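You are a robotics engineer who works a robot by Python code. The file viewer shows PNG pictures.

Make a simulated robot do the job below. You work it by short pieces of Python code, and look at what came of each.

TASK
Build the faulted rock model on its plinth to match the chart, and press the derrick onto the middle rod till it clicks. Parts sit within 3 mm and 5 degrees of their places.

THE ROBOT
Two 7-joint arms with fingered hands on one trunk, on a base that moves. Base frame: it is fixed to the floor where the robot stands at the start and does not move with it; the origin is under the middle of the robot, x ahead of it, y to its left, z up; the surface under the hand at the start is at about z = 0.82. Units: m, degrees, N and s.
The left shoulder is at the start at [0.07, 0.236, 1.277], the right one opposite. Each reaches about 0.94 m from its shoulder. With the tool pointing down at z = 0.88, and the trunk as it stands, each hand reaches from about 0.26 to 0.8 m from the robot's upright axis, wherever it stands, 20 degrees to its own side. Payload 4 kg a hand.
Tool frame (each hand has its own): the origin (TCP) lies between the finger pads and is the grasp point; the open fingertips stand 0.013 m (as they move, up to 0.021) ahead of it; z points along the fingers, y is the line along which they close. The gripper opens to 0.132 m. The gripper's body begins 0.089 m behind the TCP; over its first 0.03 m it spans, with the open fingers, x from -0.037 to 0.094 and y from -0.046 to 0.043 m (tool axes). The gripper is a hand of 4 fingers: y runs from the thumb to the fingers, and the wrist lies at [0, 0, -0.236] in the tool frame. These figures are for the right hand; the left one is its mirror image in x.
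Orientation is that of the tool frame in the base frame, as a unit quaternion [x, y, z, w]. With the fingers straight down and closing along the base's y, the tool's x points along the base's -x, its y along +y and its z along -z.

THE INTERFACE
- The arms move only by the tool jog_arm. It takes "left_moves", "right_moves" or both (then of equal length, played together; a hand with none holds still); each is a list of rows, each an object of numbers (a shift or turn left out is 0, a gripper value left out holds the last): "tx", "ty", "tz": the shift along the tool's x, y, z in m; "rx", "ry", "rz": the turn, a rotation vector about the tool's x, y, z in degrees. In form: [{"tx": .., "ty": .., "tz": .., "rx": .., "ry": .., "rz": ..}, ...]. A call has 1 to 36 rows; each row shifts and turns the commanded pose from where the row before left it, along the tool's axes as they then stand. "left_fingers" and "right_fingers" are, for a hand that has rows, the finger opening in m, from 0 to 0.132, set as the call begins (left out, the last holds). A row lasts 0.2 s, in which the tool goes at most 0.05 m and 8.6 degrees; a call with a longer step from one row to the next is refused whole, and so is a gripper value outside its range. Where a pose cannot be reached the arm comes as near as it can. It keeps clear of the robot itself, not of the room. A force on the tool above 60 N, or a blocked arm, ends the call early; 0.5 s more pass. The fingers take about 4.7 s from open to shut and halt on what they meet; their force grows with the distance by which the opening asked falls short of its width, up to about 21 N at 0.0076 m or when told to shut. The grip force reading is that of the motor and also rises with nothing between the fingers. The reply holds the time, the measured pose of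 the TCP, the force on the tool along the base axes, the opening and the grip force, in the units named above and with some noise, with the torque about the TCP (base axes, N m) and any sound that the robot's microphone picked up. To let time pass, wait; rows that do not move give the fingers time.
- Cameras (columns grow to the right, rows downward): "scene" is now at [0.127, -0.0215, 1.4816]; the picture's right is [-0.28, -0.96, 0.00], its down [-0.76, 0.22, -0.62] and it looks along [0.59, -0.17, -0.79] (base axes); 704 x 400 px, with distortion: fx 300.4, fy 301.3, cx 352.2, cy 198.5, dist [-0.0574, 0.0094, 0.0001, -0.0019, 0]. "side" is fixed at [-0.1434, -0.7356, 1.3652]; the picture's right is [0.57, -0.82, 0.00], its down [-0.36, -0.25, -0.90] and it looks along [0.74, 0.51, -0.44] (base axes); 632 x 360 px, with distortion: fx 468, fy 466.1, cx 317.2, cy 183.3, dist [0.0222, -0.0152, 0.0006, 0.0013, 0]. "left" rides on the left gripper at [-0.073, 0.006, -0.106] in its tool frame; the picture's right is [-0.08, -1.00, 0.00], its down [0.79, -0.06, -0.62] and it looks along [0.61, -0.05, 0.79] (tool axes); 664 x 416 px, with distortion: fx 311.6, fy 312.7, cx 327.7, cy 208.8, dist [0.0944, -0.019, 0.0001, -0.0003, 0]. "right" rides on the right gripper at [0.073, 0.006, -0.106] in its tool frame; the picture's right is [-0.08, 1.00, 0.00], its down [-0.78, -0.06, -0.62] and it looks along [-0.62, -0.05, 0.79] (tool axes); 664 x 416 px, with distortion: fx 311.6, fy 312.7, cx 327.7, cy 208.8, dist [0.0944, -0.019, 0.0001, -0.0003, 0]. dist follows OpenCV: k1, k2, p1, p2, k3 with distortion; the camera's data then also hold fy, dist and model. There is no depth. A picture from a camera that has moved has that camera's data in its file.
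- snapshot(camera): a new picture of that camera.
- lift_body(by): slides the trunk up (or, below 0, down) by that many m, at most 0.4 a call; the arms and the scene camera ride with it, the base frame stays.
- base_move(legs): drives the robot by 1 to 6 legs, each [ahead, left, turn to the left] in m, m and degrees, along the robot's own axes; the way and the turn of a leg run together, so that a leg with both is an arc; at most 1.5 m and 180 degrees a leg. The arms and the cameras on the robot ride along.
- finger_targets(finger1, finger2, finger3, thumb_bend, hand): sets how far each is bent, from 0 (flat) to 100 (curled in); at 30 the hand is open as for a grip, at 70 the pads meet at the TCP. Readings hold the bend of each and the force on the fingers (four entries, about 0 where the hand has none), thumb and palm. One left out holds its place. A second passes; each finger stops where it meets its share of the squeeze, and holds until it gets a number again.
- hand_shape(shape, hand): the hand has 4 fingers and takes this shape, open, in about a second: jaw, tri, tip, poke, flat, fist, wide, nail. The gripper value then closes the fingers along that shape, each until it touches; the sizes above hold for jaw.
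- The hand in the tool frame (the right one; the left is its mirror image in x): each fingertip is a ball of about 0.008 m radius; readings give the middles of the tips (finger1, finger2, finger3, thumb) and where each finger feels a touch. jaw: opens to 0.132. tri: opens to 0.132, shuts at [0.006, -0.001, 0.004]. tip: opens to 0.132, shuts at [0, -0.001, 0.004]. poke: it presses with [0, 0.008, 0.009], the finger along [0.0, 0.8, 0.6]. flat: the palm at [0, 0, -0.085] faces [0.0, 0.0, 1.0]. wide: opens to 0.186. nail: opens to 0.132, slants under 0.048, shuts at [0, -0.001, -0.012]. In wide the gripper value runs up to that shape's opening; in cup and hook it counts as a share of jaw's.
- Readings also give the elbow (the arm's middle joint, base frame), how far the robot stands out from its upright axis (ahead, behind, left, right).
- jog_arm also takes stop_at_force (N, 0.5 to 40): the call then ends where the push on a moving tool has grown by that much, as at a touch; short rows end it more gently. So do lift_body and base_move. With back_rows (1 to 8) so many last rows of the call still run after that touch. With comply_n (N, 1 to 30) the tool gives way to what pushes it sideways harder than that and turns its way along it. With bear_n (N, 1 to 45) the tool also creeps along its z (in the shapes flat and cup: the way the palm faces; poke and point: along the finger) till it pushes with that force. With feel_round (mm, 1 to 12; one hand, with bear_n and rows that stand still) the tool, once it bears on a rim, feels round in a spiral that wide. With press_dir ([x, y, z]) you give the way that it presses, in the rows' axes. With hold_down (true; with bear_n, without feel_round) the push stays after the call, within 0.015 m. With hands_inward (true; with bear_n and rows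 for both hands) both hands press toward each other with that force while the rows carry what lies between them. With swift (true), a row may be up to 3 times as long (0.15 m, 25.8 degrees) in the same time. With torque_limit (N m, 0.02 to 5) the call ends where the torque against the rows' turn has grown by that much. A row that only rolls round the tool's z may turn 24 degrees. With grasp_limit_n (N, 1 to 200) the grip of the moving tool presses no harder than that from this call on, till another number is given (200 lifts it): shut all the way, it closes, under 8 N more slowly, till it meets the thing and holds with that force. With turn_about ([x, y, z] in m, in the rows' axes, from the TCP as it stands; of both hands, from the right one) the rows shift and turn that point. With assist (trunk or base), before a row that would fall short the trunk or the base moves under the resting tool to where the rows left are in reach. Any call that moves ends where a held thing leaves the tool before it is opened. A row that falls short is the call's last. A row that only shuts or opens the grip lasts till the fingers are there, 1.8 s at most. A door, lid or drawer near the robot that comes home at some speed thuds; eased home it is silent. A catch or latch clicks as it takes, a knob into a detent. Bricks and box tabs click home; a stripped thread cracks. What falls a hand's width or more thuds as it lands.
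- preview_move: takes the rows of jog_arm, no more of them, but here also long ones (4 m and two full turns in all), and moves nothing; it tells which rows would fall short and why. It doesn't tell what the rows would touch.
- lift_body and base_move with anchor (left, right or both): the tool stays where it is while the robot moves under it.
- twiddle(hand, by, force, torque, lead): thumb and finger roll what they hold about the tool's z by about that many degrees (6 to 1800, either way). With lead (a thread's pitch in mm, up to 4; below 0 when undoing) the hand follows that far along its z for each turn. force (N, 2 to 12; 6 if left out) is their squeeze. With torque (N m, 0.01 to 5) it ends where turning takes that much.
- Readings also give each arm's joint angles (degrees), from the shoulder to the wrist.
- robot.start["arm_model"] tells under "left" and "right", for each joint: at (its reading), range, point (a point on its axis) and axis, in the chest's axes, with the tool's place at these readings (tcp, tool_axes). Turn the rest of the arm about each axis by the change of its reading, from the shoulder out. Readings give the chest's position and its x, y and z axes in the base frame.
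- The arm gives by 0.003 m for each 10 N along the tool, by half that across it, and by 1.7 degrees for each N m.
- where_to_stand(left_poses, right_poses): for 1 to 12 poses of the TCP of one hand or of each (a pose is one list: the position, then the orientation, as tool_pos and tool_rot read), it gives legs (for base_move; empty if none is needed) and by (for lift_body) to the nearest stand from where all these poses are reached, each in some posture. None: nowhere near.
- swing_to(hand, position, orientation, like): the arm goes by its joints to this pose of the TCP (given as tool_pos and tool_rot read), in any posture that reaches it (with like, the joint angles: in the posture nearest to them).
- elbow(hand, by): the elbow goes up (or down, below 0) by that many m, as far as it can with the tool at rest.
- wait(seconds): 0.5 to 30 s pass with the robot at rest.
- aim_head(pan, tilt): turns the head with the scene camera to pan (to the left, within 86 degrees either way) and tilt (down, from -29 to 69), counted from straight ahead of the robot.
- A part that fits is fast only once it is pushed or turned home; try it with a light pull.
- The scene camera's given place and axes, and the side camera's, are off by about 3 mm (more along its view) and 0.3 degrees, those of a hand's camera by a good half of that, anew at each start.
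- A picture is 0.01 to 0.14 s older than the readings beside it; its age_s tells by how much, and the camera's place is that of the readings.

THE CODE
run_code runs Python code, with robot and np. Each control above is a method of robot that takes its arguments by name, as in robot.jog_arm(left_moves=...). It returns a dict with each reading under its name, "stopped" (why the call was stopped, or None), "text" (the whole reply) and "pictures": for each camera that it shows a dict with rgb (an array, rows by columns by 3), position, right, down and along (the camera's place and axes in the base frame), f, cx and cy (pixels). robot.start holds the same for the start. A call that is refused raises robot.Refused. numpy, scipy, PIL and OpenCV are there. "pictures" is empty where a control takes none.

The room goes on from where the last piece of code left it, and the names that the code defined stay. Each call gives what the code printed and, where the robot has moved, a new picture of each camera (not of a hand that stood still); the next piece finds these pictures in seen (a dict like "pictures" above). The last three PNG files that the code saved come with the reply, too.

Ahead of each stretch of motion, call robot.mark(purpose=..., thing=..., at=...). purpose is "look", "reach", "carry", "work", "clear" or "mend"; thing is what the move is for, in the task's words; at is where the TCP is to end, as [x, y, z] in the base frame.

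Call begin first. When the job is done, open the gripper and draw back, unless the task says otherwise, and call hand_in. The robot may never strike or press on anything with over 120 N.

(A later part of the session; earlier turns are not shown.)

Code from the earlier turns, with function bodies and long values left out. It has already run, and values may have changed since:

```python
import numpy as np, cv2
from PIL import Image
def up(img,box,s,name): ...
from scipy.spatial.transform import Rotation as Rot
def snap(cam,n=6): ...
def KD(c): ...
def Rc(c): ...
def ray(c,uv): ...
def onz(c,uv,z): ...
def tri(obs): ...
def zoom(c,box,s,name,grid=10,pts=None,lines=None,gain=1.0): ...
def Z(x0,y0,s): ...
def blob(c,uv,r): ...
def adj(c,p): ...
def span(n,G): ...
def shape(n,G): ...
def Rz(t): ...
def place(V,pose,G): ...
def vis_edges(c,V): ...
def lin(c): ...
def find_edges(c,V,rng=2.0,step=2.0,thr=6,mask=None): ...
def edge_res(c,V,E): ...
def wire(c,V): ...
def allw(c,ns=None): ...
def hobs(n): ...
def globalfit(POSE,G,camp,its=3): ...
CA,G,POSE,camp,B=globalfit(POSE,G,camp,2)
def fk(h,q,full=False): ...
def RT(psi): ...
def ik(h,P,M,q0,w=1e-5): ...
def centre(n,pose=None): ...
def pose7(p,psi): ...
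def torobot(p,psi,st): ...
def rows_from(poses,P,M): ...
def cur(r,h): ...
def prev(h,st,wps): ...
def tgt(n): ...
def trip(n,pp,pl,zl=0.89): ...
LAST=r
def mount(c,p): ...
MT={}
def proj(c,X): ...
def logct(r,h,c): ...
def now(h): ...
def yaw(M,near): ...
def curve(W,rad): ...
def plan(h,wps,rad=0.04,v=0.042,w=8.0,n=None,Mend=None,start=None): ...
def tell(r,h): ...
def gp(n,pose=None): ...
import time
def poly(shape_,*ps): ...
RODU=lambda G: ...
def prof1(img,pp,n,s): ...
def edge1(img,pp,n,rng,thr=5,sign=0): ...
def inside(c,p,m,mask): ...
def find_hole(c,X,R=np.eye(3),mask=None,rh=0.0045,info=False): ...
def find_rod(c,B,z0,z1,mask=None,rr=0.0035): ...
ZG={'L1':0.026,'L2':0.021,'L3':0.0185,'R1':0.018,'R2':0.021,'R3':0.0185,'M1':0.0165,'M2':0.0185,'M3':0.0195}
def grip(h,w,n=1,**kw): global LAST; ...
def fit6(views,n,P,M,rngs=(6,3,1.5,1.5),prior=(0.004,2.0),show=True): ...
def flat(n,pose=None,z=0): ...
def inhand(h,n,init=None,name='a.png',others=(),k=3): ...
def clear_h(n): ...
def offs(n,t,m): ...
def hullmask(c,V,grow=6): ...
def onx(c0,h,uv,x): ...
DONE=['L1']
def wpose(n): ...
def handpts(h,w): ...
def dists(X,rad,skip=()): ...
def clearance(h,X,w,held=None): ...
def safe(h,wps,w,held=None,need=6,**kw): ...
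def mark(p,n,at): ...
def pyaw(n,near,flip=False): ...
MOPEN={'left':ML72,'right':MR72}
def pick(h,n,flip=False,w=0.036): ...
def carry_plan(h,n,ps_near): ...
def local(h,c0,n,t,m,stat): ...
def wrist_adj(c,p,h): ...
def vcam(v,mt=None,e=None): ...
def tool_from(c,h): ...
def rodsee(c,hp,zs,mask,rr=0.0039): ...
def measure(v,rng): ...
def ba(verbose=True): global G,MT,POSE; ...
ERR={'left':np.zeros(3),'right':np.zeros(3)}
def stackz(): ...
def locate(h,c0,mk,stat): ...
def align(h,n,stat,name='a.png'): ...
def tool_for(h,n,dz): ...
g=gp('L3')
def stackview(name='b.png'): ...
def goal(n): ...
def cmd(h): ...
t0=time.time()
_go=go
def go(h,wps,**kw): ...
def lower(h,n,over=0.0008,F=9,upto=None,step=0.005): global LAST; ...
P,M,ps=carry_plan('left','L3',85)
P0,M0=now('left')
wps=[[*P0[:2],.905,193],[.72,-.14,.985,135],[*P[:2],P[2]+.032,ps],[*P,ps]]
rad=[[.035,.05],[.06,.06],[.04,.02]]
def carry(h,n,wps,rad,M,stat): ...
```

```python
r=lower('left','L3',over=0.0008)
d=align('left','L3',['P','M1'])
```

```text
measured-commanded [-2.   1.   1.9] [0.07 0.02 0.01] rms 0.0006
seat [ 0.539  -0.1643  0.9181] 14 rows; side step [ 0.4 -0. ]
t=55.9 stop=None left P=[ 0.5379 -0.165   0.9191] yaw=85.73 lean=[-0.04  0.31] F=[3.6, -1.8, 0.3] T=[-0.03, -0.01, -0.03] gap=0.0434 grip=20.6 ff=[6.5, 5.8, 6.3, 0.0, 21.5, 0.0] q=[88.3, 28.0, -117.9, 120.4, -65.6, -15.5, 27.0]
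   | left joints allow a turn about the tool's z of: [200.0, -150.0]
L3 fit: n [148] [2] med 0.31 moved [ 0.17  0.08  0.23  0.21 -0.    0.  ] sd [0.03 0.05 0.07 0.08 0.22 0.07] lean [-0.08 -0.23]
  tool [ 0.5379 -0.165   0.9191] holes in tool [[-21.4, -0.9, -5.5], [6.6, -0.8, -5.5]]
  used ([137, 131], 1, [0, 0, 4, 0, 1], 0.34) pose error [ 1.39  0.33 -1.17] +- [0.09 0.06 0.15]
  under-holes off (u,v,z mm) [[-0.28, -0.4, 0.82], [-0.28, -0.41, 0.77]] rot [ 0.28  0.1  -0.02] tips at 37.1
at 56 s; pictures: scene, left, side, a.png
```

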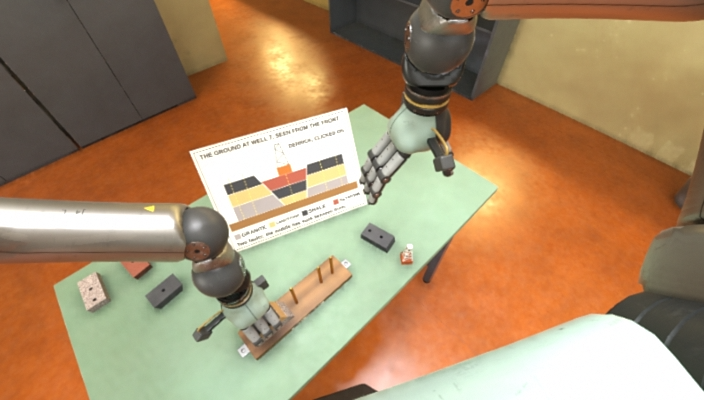

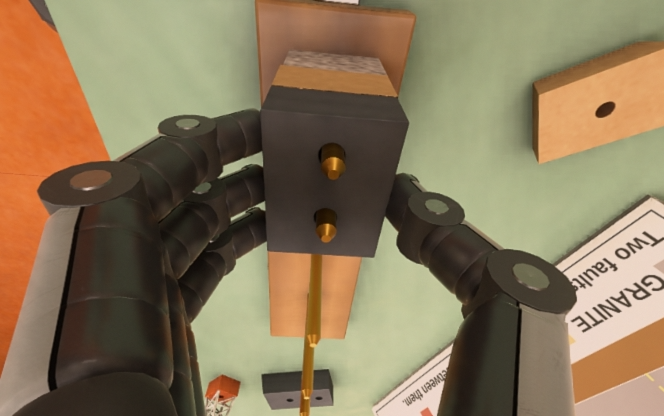

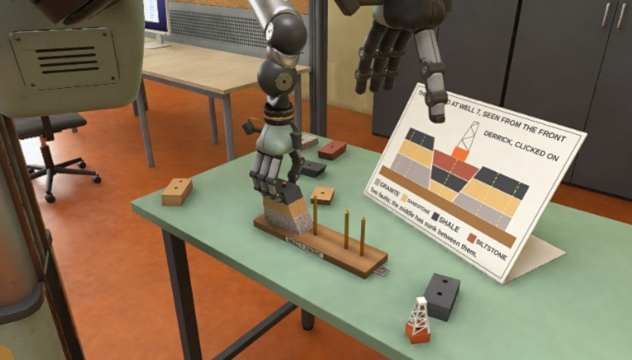

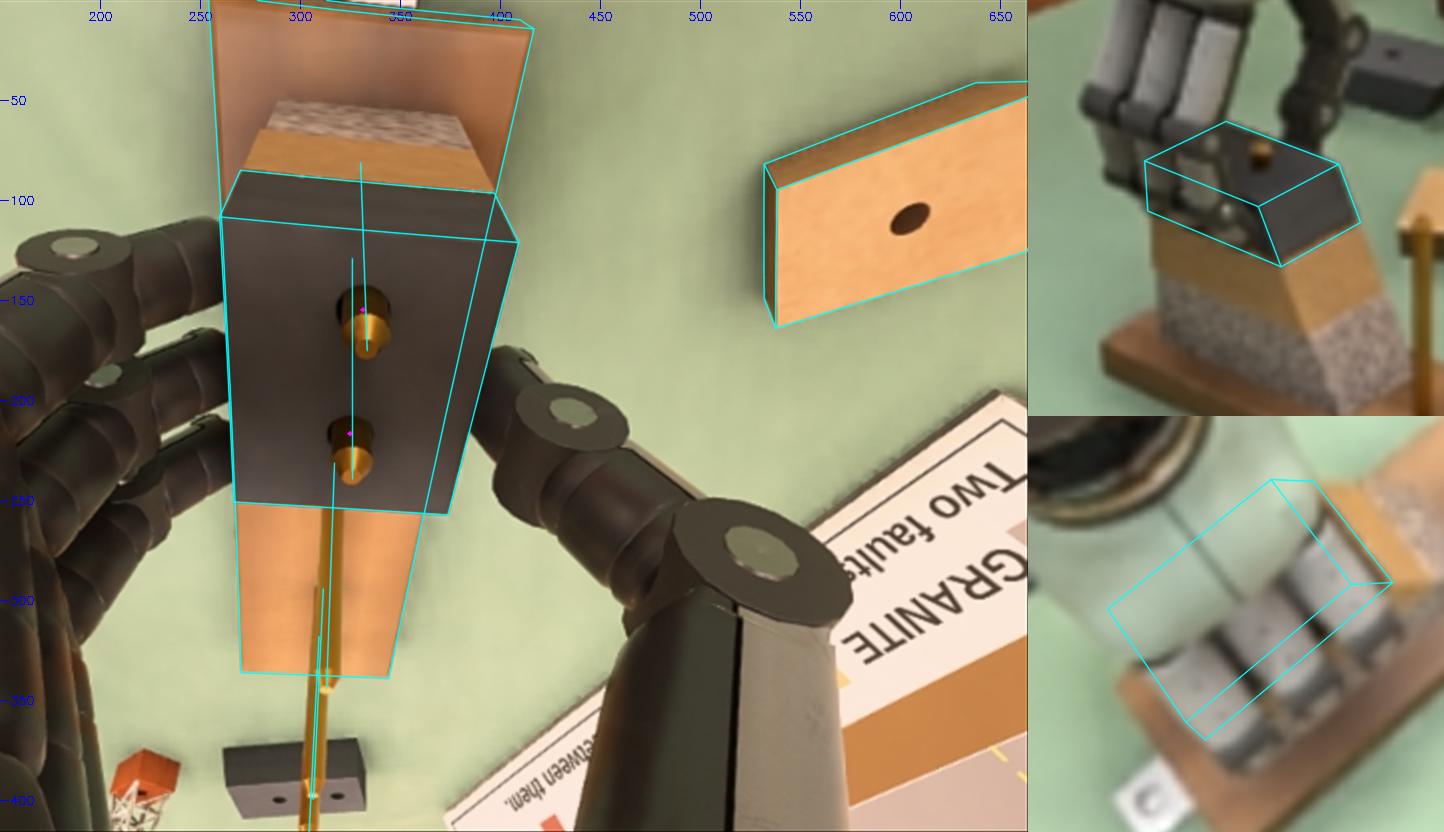

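```python
DONE.append('L3')
P,M=now('left');g=gp('R1');psi=pyaw('R1',0)
wps=[[P[0],P[1],.98,85],[.84,.025,.95,15],[*g,.884,psi]];rad=[[.035,.035],[.08,.08]]
safe('left',wps+[[*g,G['zt']+ZG['R1'],psi]],.072,rad=rad+[[.001,.001]])
mark('clear','L3',P);grip('left',0.072)
mark('reach','R1',[*g,G['zt']+ZG['R1']]);r=go('left',wps,rad=rad)
stackview()
```

```text
16 rows; clearance {'L3': 11, 'R1': 12, 'rod1': 25, 'L2': 27, 'rod2': 30, 'M3': 31}
every row is in reach
t=58.2 stop=None left P=[ 0.5409 -0.1644  0.9155] yaw=85.78 lean=[-0.03  0.34] F=[0.0, 0.7, -0.6] T=[0.01, 0.0, -0.03] gap=0.0705 grip=0.1 ff=[0.0, 0.1, 0.0, 0.0, 0.0, 0.1] q=[88.0, 28.1, -118.0, 119.8, -65.4, -15.5, 26.4]
   | left joints allow a turn about the tool's z of: [200.0, -150.0]
   tips [[-0.0234, 0.0429, 0.0051], [-0.0001, 0.0441, 0.0048], [0.0232, 0.043, 0.0048], [-0.0001, -0.0464, 0.0035]]
  measured-commanded [ 0.6  0.5 -0.6] [ 0.08 -0.05 -0.05] rms 0.00035
t=62.5 stop=None left P=[0.9493 0.093  0.8845] yaw=-5.37 lean=[-0.09  0.05] F=[0.2, -0.1, -1.1] T=[-0.01, -0.01, -0.01] gap=0.0705 grip=0.1 ff=[0.0, 0.0, 0.0, 0.1, 0.0, 0.0] q=[83.0, 43.1, -128.0, 41.6, -54.6, 26.5, -144.6]
   | left joints allow a turn about the tool's z of: [40.0, -350.0]
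at 63 s; pictures: scene, left, side, b.png
```

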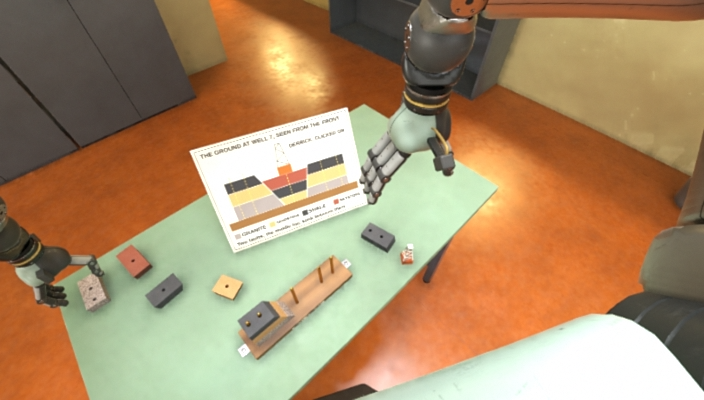

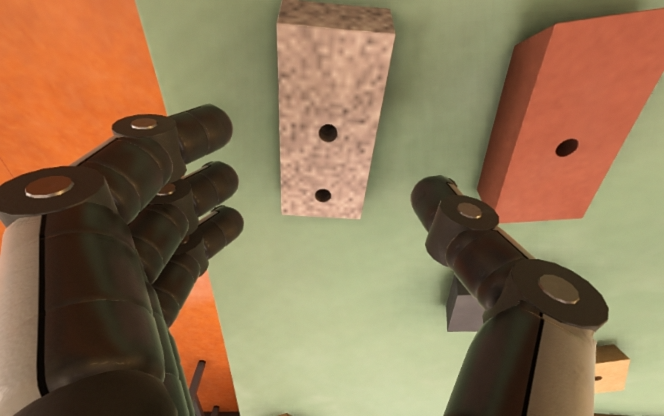

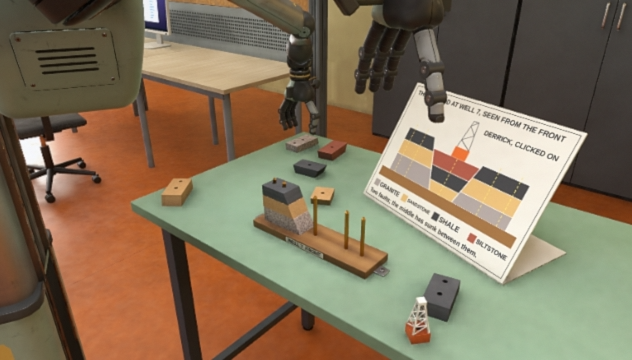

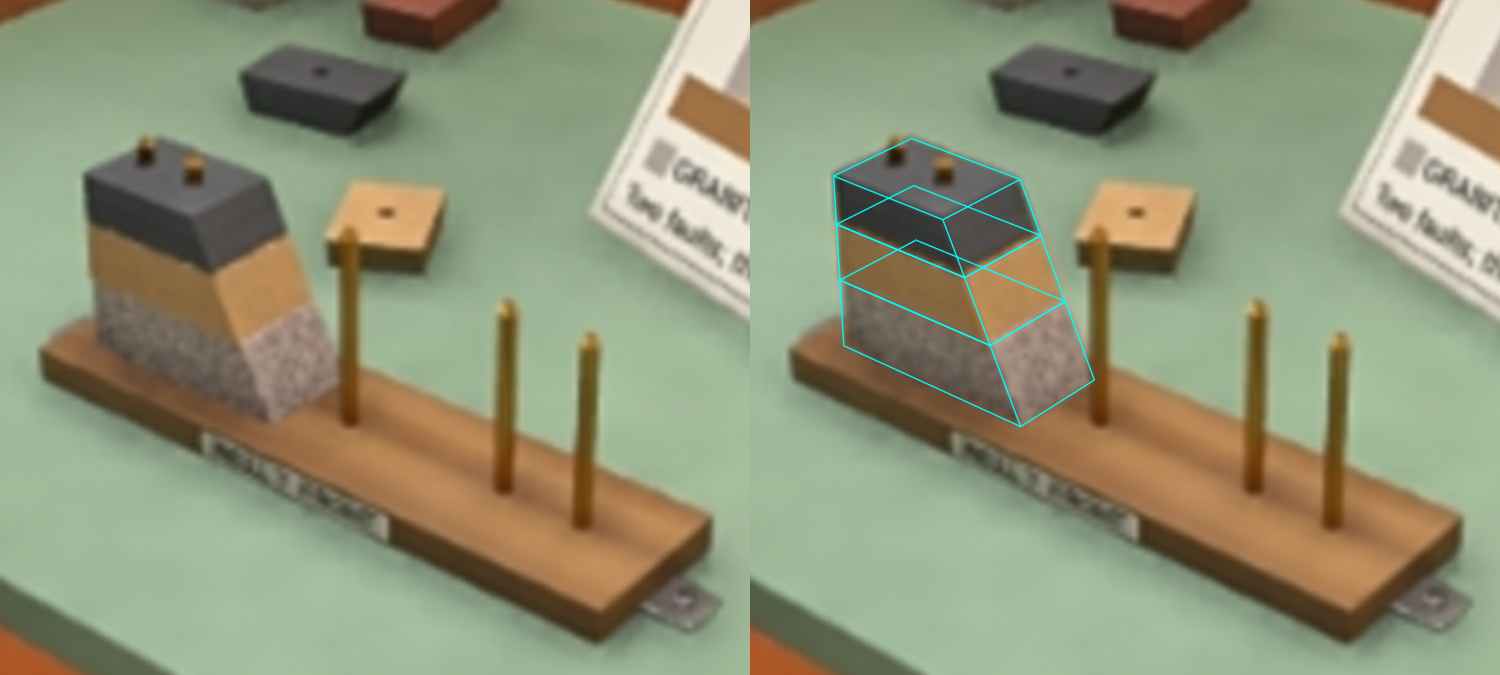

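```python
def which(h,n,name='b.png'):
    c=mount(snap(h,3),MT[h]);V,hs=shape(n,G);o=[]
    for fl in (0,np.pi):
        t,m=fit6([(c,MOPEN[h])],n,*flat(n,POSE[n]+[0,0,fl]),prior=(0.001,0.2));q=proj(c,V@m.T+t);u=q.mean(0).round() if fl==0 else u;w=130
        o.append(zoom(c,(u[0]-w,u[1]-w,u[0]+w,u[1]+w),2.8,None,grid=0,lines=wire(c,V@m.T+t),pts=proj(c,hs@m.T+t)))
    Image.fromarray(np.hstack(o)).save(name)
which('left','M3')
LI=pick('left','R1');ERR['left']=np.array([0.0005,0,-.001])
P,M,ps=carry_plan('left','R1',85);P0,M0=now('left');print(P,ps)
wps=[[*P0[:2],.91,-3],[.70,-.16,.98,52],[*P[:2],P[2]+.032,ps],[*P,ps]];rad=[[.035,.05],[.08,.08],[.04,.02]]
safe('left',wps,.044,held='R1',rad=rad,v=.036)
```

```text
M3 fit: n [128] [1] med 0.17 moved [-0.97  1.56  0.77  0.29  0.04 -0.02] sd [0.07 0.11 0.14 0.1  0.1  0.07] lean [ 0.04 -0.29]
M3 fit: n [86] [1] med 0.17 moved [-1.06  1.54  0.7   0.27  0.04 -0.  ] sd [0.11 0.13 0.17 0.11 0.15 0.11] lean [ 0.04 -0.27]
R1 fit: n [116] [2] med 0.22 moved [-0.06  1.54 -0.49  0.53  0.32  0.05] sd [0.05 0.05 0.12 0.34 0.12 0.05] lean [ 0.32 -0.53]
seen [0.9499 0.0923 0.82  ] expected [0.95   0.0906] -5.23
4 rows; clearance {'R1': 11, 'M3': 32}
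every row is in reach
  measured-commanded [-0.7  2.1  0.4] [ 0.07  0.09 -0.1 ] rms 0.00032
t=63.9 stop=None left P=[0.948  0.0916 0.8382] yaw=-5.20 lean=[-0.14  0.05] F=[-0.5, -0.6, 0.0] T=[0.0, -0.01, -0.02] gap=0.0705 grip=0.1 ff=[0.1, 0.1, 0.1, 0.1, 0.0, 0.0] q=[74.9, 36.9, -130.2, 29.8, -49.0, 32.7, -143.5]
   | left joints allow a turn about the tool's z of: [40.0, -320.0]
t=65.2 stop=None left P=[0.9482 0.0917 0.8381] yaw=-5.20 lean=[-0.13  0.12] F=[0.4, 0.1, 0.1] T=[0.01, -0.01, 0.0] gap=0.0441 grip=20.7 ff=[6.3, 6.4, 6.3, 0.0, 18.8, 0.0] q=[74.9, 36.9, -130.2, 29.8, -49.0, 32.7, -143.4]
   | left joints allow a turn about the tool's z of: [40.0, -320.0]
   tips [[-0.0233, 0.029, 0.005], [0.0002, 0.0294, 0.0043], [0.0231, 0.0289, 0.0052], [-0.0005, -0.0314, 0.0024]]
R1 fit: n [110] [2] med 0.25 moved [-2.23  0.77 -0.47  0.42  0.05  0.1 ] sd [0.03 0.03 0.07 0.24 0.1  0.04] lean [ 0.05 -0.42]
  tool [0.9482 0.0917 0.8381] holes in tool [[31.5, -0.4, -3.8], [-6.5, -0.4, -3.8]]
[ 0.5256486  -0.34194682  0.95403729] 85.44856559827544
21 rows; clearance {'rod4': 11, 'rod5': 11, 'rod3': 27}
every row is in reach
at 65 s; pictures: scene, left, side, b.png
```

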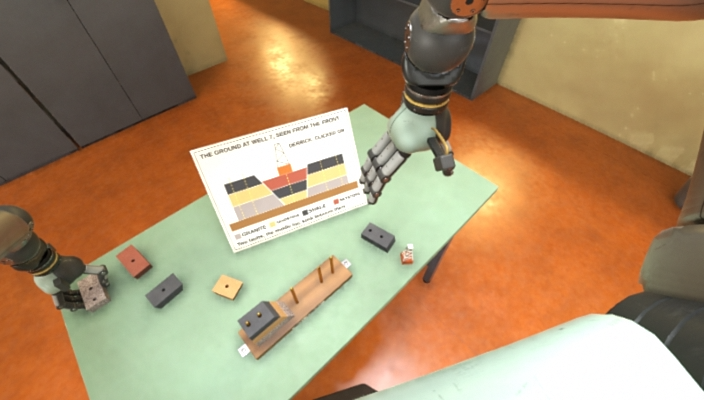

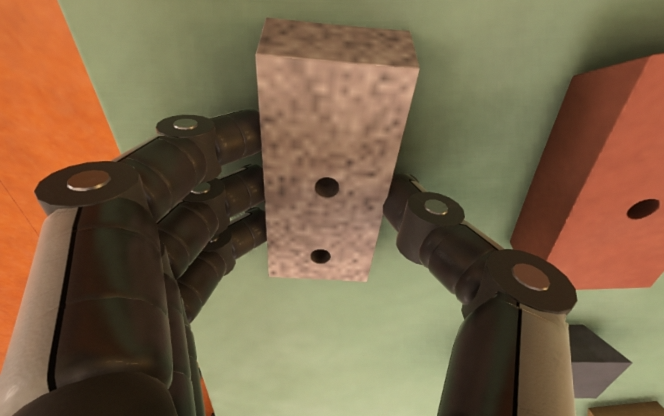

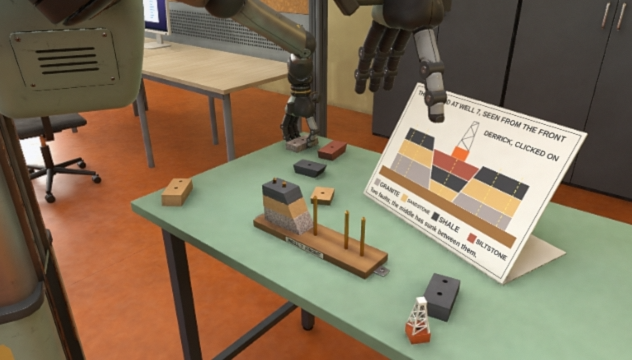

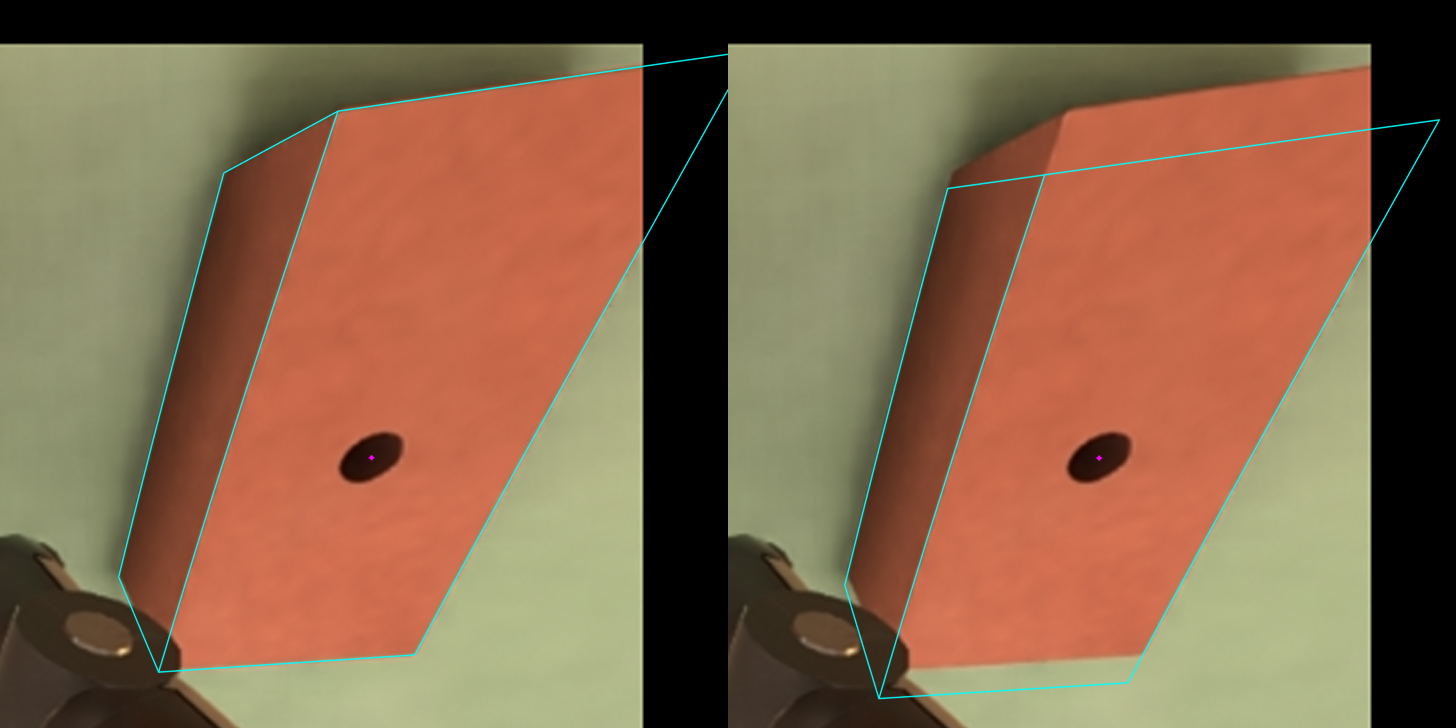

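```python
d=carry('left','R1',wps,rad,M,['P','R3','D'])
```

```text
measured-commanded [-1.8  0.2  0.3] [0.1  0.13 0.02] rms 0.00042
t=70.5 stop=None left P=[ 0.5254 -0.3419  0.9554] yaw=85.17 lean=[ 0.16 -0.03] F=[0.3, 0.9, -2.9] T=[-0.02, 0.01, -0.01] gap=0.0441 grip=21.3 ff=[6.2, 6.2, 6.3, 0.1, 18.7, 0.0] q=[90.8, 2.9, -111.5, 92.8, -68.6, -0.7, 26.7]
   | left joints allow a turn about the tool's z of: [220.0, -150.0]
R1 fit: n [131] [2] med 0.33 moved [ 0.08 -0.02 -0.31 -0.63 -0.38 -0.03] sd [0.03 0.03 0.07 0.07 0.2  0.04] lean [-0.24  0.59]
  tool [ 0.5254 -0.3419  0.9554] holes in tool [[31.4, -0.4, -3.8], [-6.6, -0.4, -3.4]]
  used ([4, 27, 5], 0, [0, 0, 0, 0, 0], 0.23) pose error [ 1.17 -0.42 -0.02] +- [0.24 0.53 0.59]
  under-holes off (u,v,z mm) [[0.41, 0.28, 98.92], [0.41, 0.62, 98.53]] rot [ 0.48 -0.59 -0.51] tips at 86.5
at 71 s; pictures: scene, left, side, a.png
```

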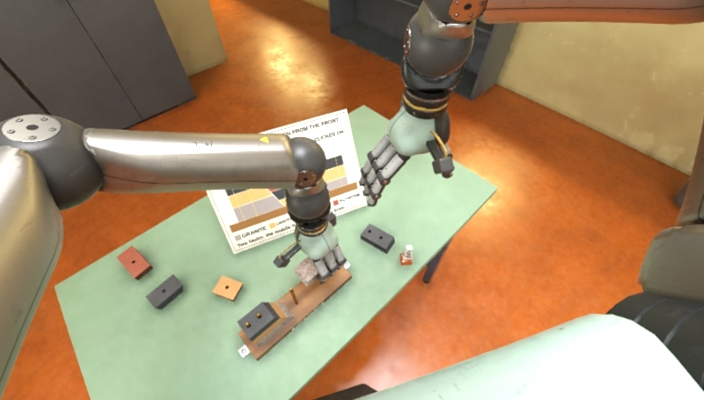

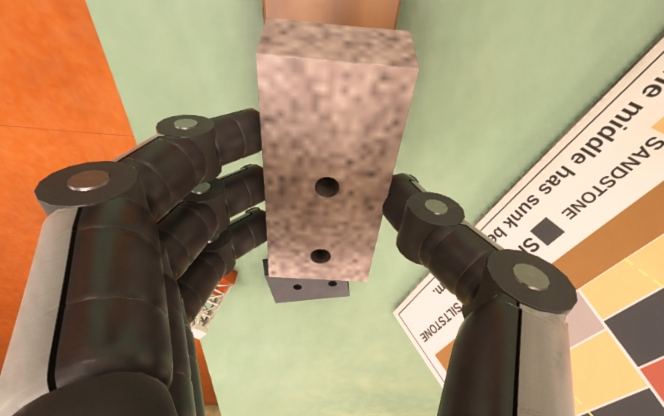

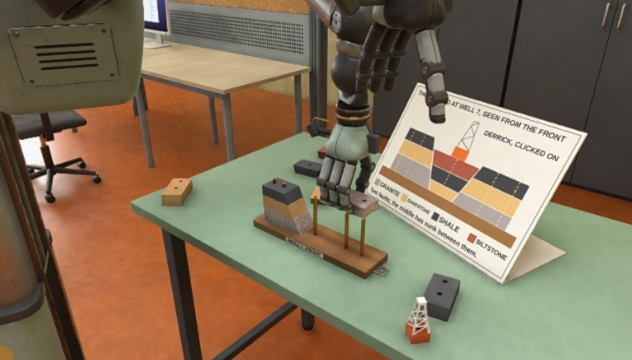

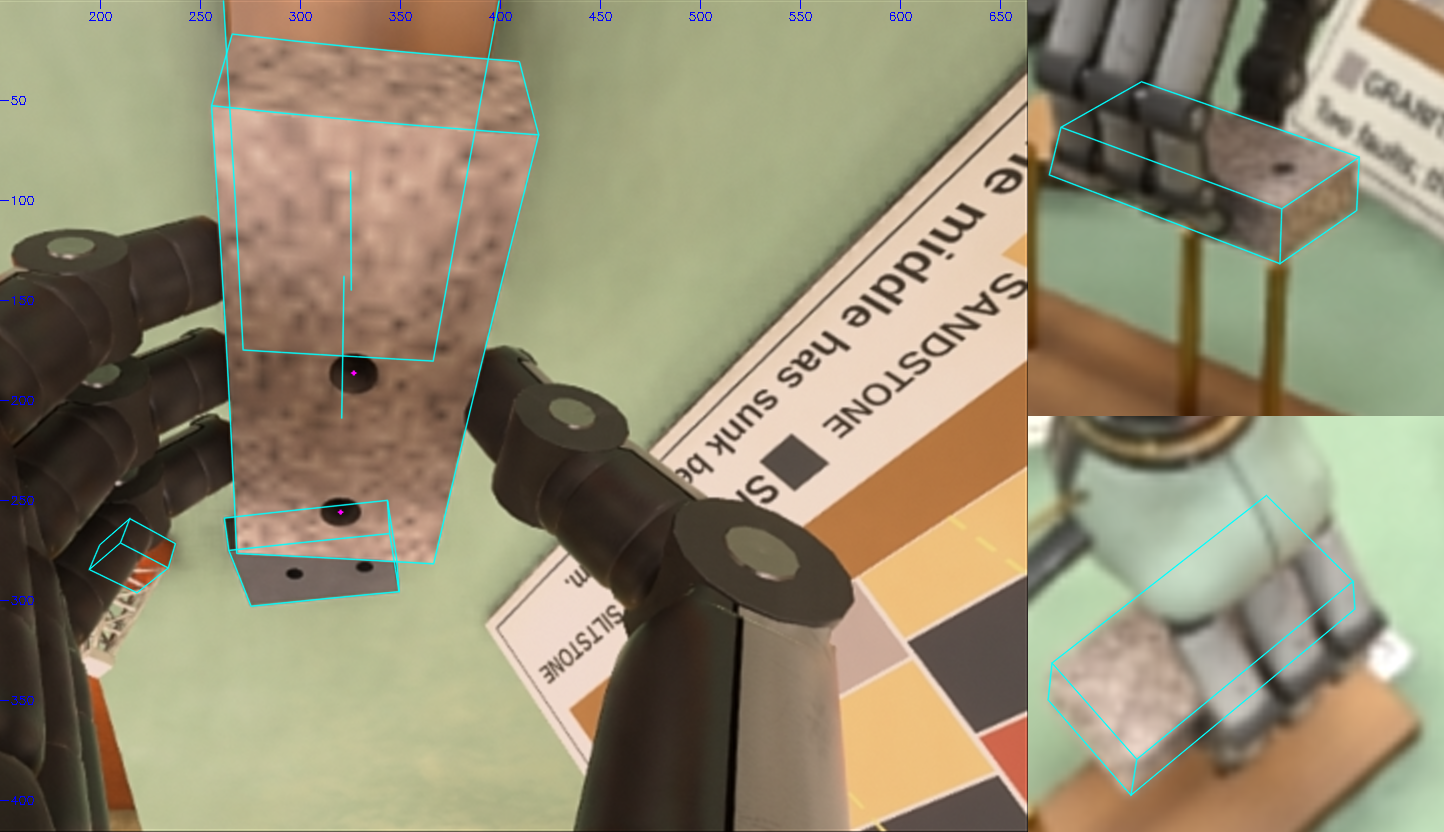

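```python
ERR['left'][2]=-0.0008
r=lower('left','R1',over=0.0006)
d=align('left','R1',['P','R3','D'])
```

```text
measured-commanded [-0.2  0.2  0.8] [ 0.05  0.15 -0.28] rms 0.00044
seat [ 0.525  -0.3416  0.8576] 23 rows; side step [-0.5  0.3]
t=75.5 stop=None left P=[ 0.5251 -0.3399  0.8583] yaw=85.70 lean=[-0.04  0.45] F=[0.5, -1.2, -2.3] T=[-0.03, 0.03, 0.02] gap=0.0441 grip=20.8 ff=[6.2, 6.2, 6.3, 0.1, 19.6, 0.1] q=[80.6, -0.5, -117.7, 81.3, -61.7, -5.3, 20.2]
   | left joints allow a turn about the tool's z of: [210.0, -160.0]
R1 fit: n [121] [1] med 0.34 moved [ 0.    0.02  0.12 -0.17  0.02 -0.04] sd [0.03 0.03 0.08 0.08 0.24 0.05] lean [-0.03  0.27]
  tool [ 0.5251 -0.3399  0.8583] holes in tool [[31.4, -0.3, -4.0], [-6.6, -0.4, -3.6]]
  used ([5, 91, 7], 2, [0, 0, 0, 0, 1], 0.27) pose error [ 0.69 -1.53 -1.14] +- [0.13 0.3  0.33]
  under-holes off (u,v,z mm) [[-0.56, -0.28, 0.6], [-0.55, -0.37, 0.4]] rot [-0.   -0.3   0.14] tips at 86.5
at 75 s; pictures: scene, left, side, a.png
```

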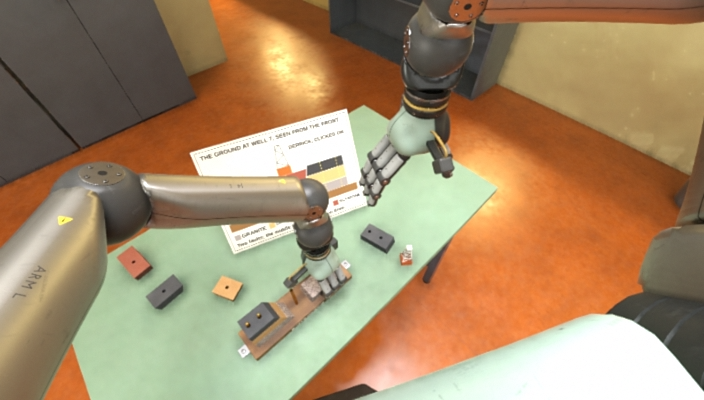

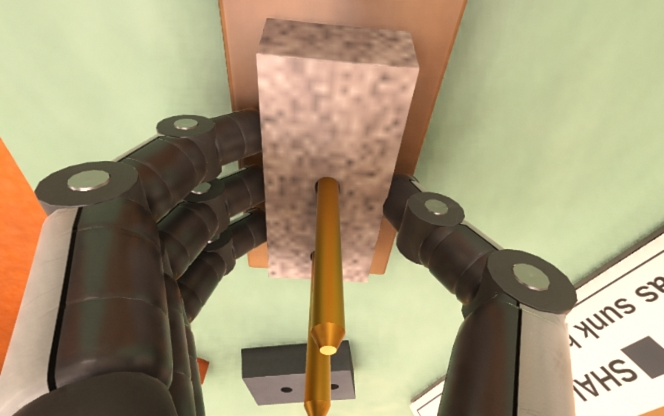

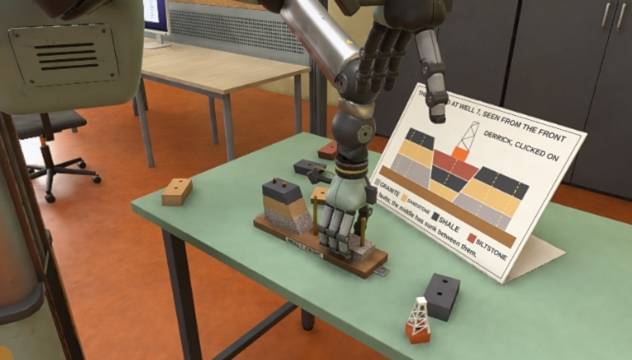

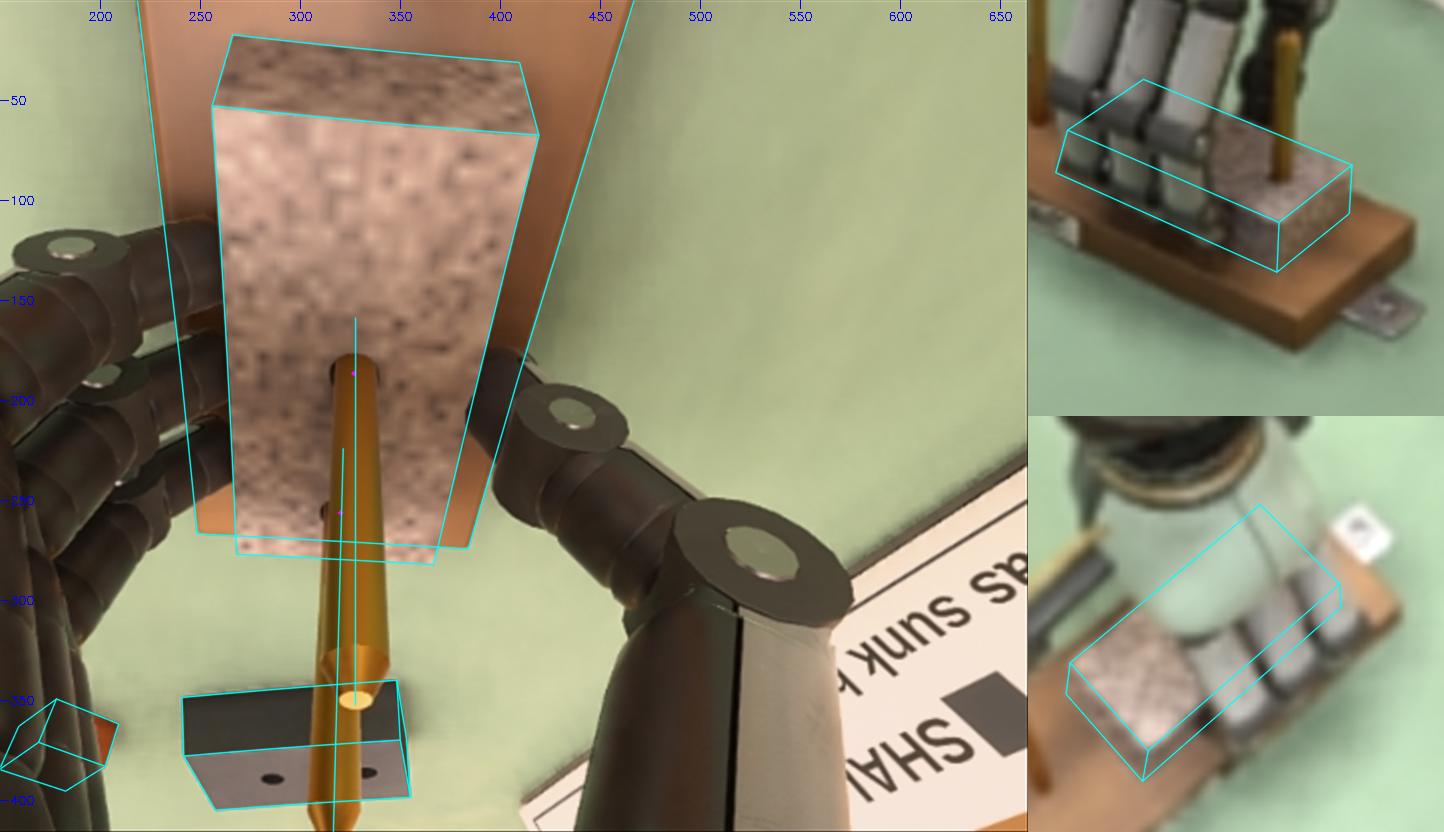

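```python
DONE.append('R1')
P,M=now('left');g=gp('R2');psi=pyaw('R2',212)
wps=[[P[0],P[1],.972,86],[.545,-.09,.972,140],[*g,.888,psi]];rad=[[.05,.05],[.04,.06]]
safe('left',wps+[[*g,G['zt']+ZG['R2'],psi]],.072,rad=rad+[[.001,.001]])
mark('clear','R1',P);grip('left',0.072)
mark('reach','R2',[*g,G['zt']+ZG['R2']]);r=go('left',wps,rad=rad)
stackview()
```

```text
21 rows; clearance {'R1': 12, 'R2': 12, 'rod1': 19, 'P': 23, 'rod2': 24, 'L3': 28, 'rod4': 31, 'rod3': 34, 'rod5': 34}
every row is in reach
t=77.0 stop=None left P=[ 0.5249 -0.3399  0.858 ] yaw=85.70 lean=[-0.06  0.51] F=[0.3, 0.4, -0.1] T=[-0.02, -0.04, -0.02] gap=0.0702 grip=0.1 ff=[0.1, 0.0, 0.0, 0.0, 0.0, 0.0] q=[80.5, -0.5, -117.7, 81.2, -61.7, -5.2, 20.2]
   | left joints allow a turn about the tool's z of: [210.0, -160.0]
   tips [[-0.0226, 0.044, 0.0045], [-0.0001, 0.044, 0.0053], [0.0236, 0.0444, 0.0055], [-0.0002, -0.0452, 0.0028]]
  measured-commanded [-0.3  0.9  1.3] [-0.    0.06  0.04] rms 0.00044
t=82.0 stop=None left P=[0.5081 0.1449 0.8871] yaw=212.32 lean=[-0.22 -0.2 ] F=[0.9, 0.3, -0.2] T=[0.01, -0.04, -0.01] gap=0.0705 grip=0.1 ff=[0.0, 0.0, 0.0, 0.0, 0.1, 0.0] q=[75.1, 93.2, -128.5, 138.0, -47.4, -35.8, 94.1]
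   | left joints allow a turn about the tool's z of: [260.0, -70.0]
at 82 s; pictures: scene, left, side, b.png
```

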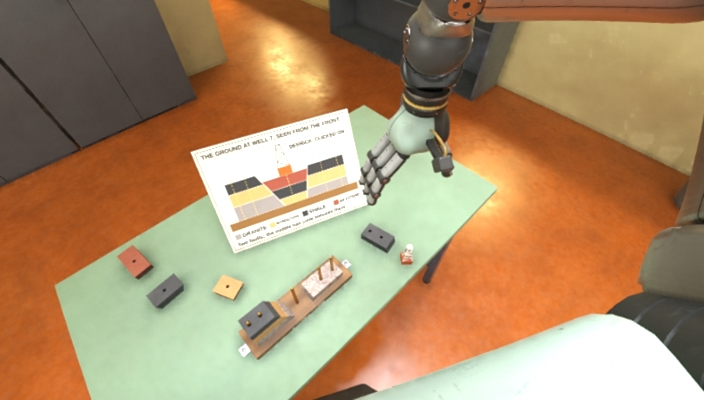

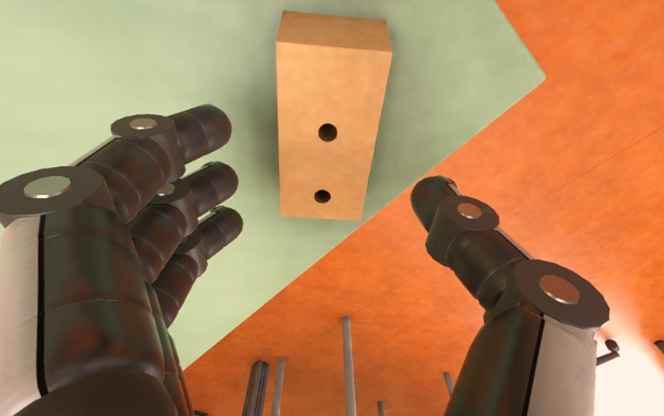

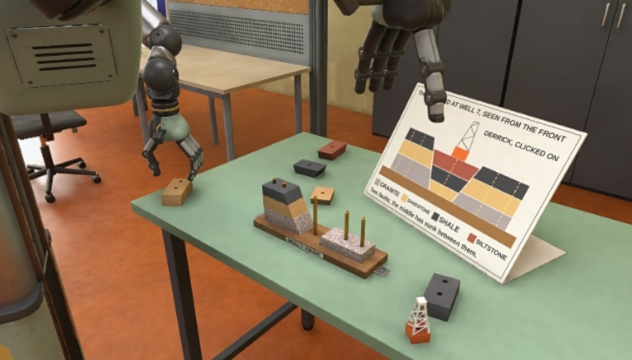

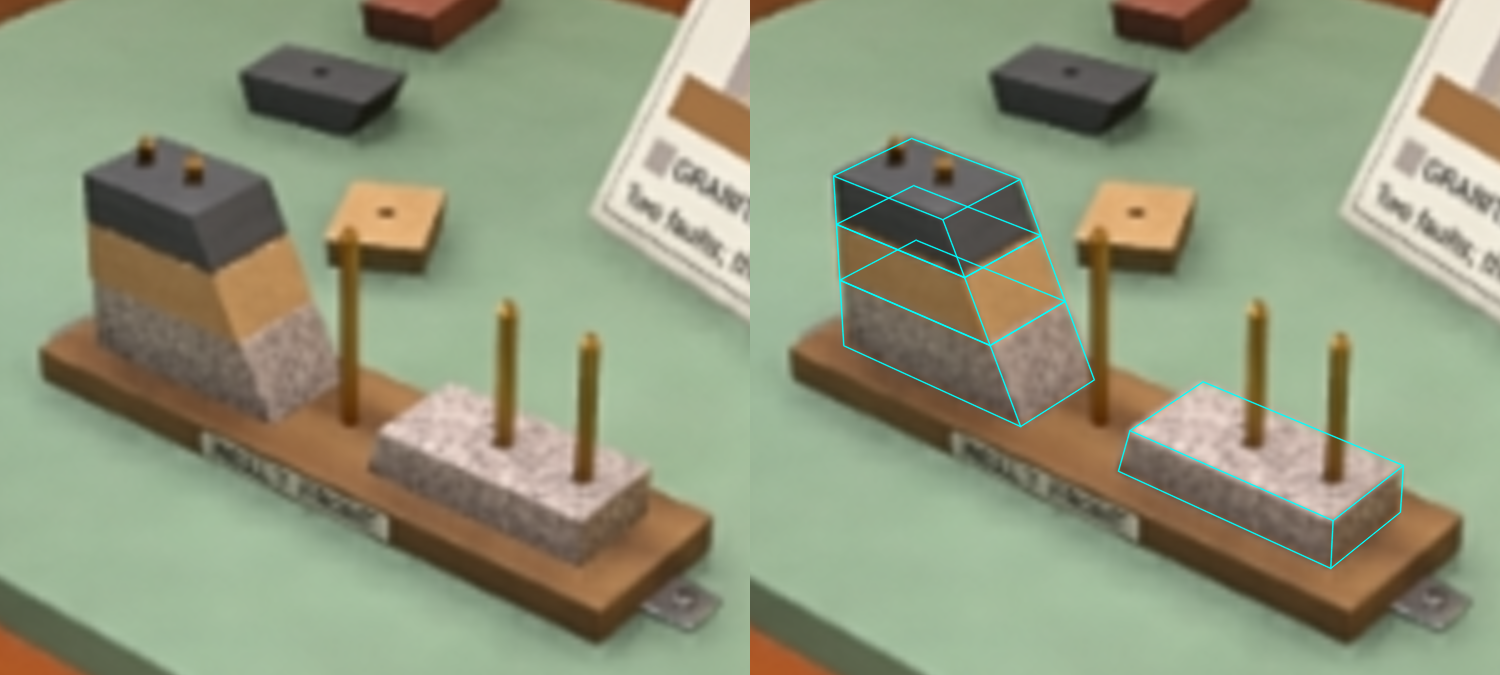

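```python
LJ=pick('left','R2');ERR['left']=np.array([0.0005,0,-.001])
P,M,ps=carry_plan('left','R2',85);P0,M0=now('left');print(P,ps)
wps=[[*P0[:2],.895,208],[.555,-.05,.988,150],[*P[:2],P[2]+.032,ps],[*P,ps]];rad=[[.03,.04],[.05,.05],[.04,.02]]
safe('left',wps,.044,held='R2',rad=rad,v=.036)
```

```text
R2 fit: n [132] [2] med 0.18 moved [ 0.08  0.59 -0.62  0.08 -0.35  0.05] sd [0.04 0.05 0.1  0.22 0.15 0.06] lean [-0.35 -0.08]
seen [0.5083 0.1454 0.8199] expected [0.5081 0.1448] 212.38
4 rows; clearance {'R2': 11}
every row is in reach
  measured-commanded [ 0.2  0.3 -0.9] [-0.18  0.22 -0.04] rms 0.00041
t=83.3 stop=None left P=[0.5099 0.1447 0.84  ] yaw=212.12 lean=[-0.19 -0.15] F=[-0.2, -0.4, -0.1] T=[-0.02, -0.01, 0.01] gap=0.0705 grip=0.0 ff=[0.0, 0.1, 0.0, 0.1, 0.1, 0.1] q=[69.4, 86.0, -132.0, 130.8, -35.1, -36.6, 89.8]
   | left joints allow a turn about the tool's z of: [260.0, -80.0]
t=84.6 stop=None left P=[0.5096 0.1448 0.8401] yaw=212.14 lean=[-0.18 -0.2 ] F=[0.6, 0.4, 0.0] T=[-0.04, -0.01, 0.02] gap=0.0441 grip=21.2 ff=[6.4, 6.3, 6.2, 0.0, 19.2, 0.0] q=[69.4, 86.0, -132.0, 130.9, -35.0, -36.6, 89.8]
   | left joints allow a turn about the tool's z of: [260.0, -80.0]
   tips [[-0.0231, 0.03, 0.0037], [0.0004, 0.0303, 0.0056], [0.0232, 0.0297, 0.0052], [0.0006, -0.0308, 0.0039]]
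R2 fit: n [137] [2] med 0.25 moved [ 1.56 -0.19 -1.51  0.07 -0.44 -0.32] sd [0.03 0.03 0.06 0.16 0.11 0.04] lean [-0.44 -0.07]
  tool [0.5096 0.1448 0.8401] holes in tool [[28.0, 0.2, -6.8], [-10.0, 0.1, -6.3]]
[ 0.52585699 -0.34538837  0.95709212] 85.58660137367835
19 rows; clearance {'rod4': 11, 'rod5': 11, 'rod1': 30, 'rod2': 30, 'rod3': 33}
every row is in reach
at 85 s; pictures: scene, left, side
```

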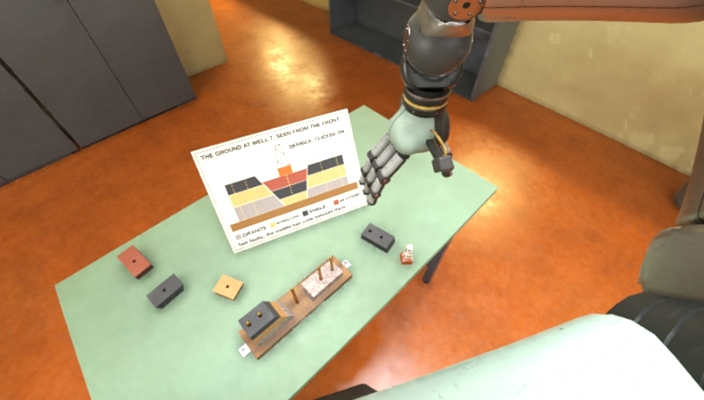

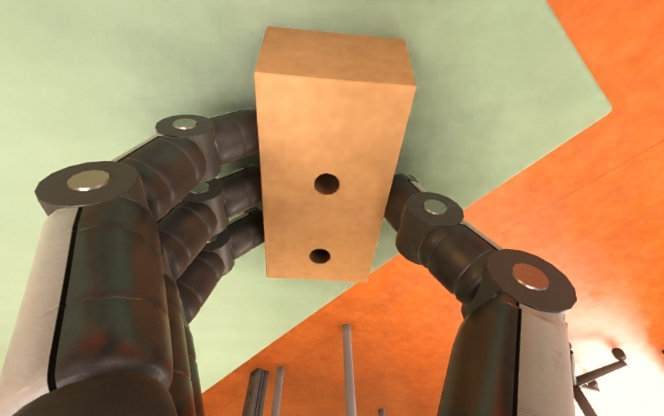

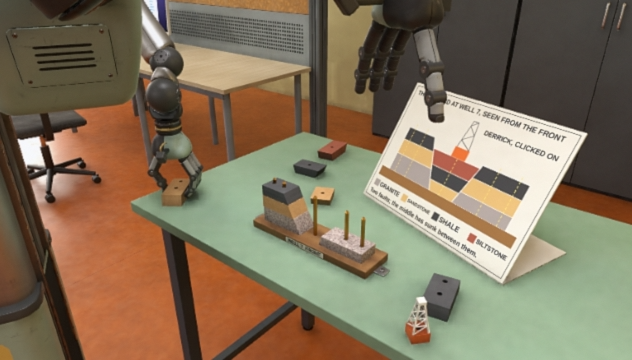

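```python
d=carry('left','R2',wps,rad,M,['P','R3','D'])
```

```text
measured-commanded [ 1.3  0.  -1.6] [-0.22  0.12 -0.25] rms 0.00062
t=89.4 stop=None left P=[ 0.5266 -0.3456  0.9563] yaw=85.65 lean=[0.14 0.26] F=[0.3, 0.3, -3.5] T=[-0.03, 0.02, 0.01] gap=0.0431 grip=20.1 ff=[6.2, 6.6, 6.1, 0.0, 19.0, 0.1] q=[94.4, 0.8, -115.9, 92.5, -64.3, 3.1, 28.8]
   | left joints allow a turn about the tool's z of: [220.0, -150.0]
R2 fit: n [134] [2] med 0.25 moved [ 0.27 -0.05 -0.46 -0.42 -0.12 -0.01] sd [0.03 0.03 0.06 0.06 0.19 0.04] lean [-0.11  0.82]
  tool [ 0.5266 -0.3456  0.9563] holes in tool [[28.0, -0.1, -6.5], [-10.0, -0.1, -5.8]]
  used ([19, 25, 4], 0, [0, 0, 0, 0, 0], 0.23) pose error [ 0.36 -1.27 -1.28] +- [0.2 0.5 0.3]
  under-holes off (u,v,z mm) [[1.74, 1.02, 73.62], [1.75, 1.07, 72.93]] rot [ 0.22 -1.05 -0.07] tips at 64.6
at 89 s; pictures: scene, left, side, a.png
```

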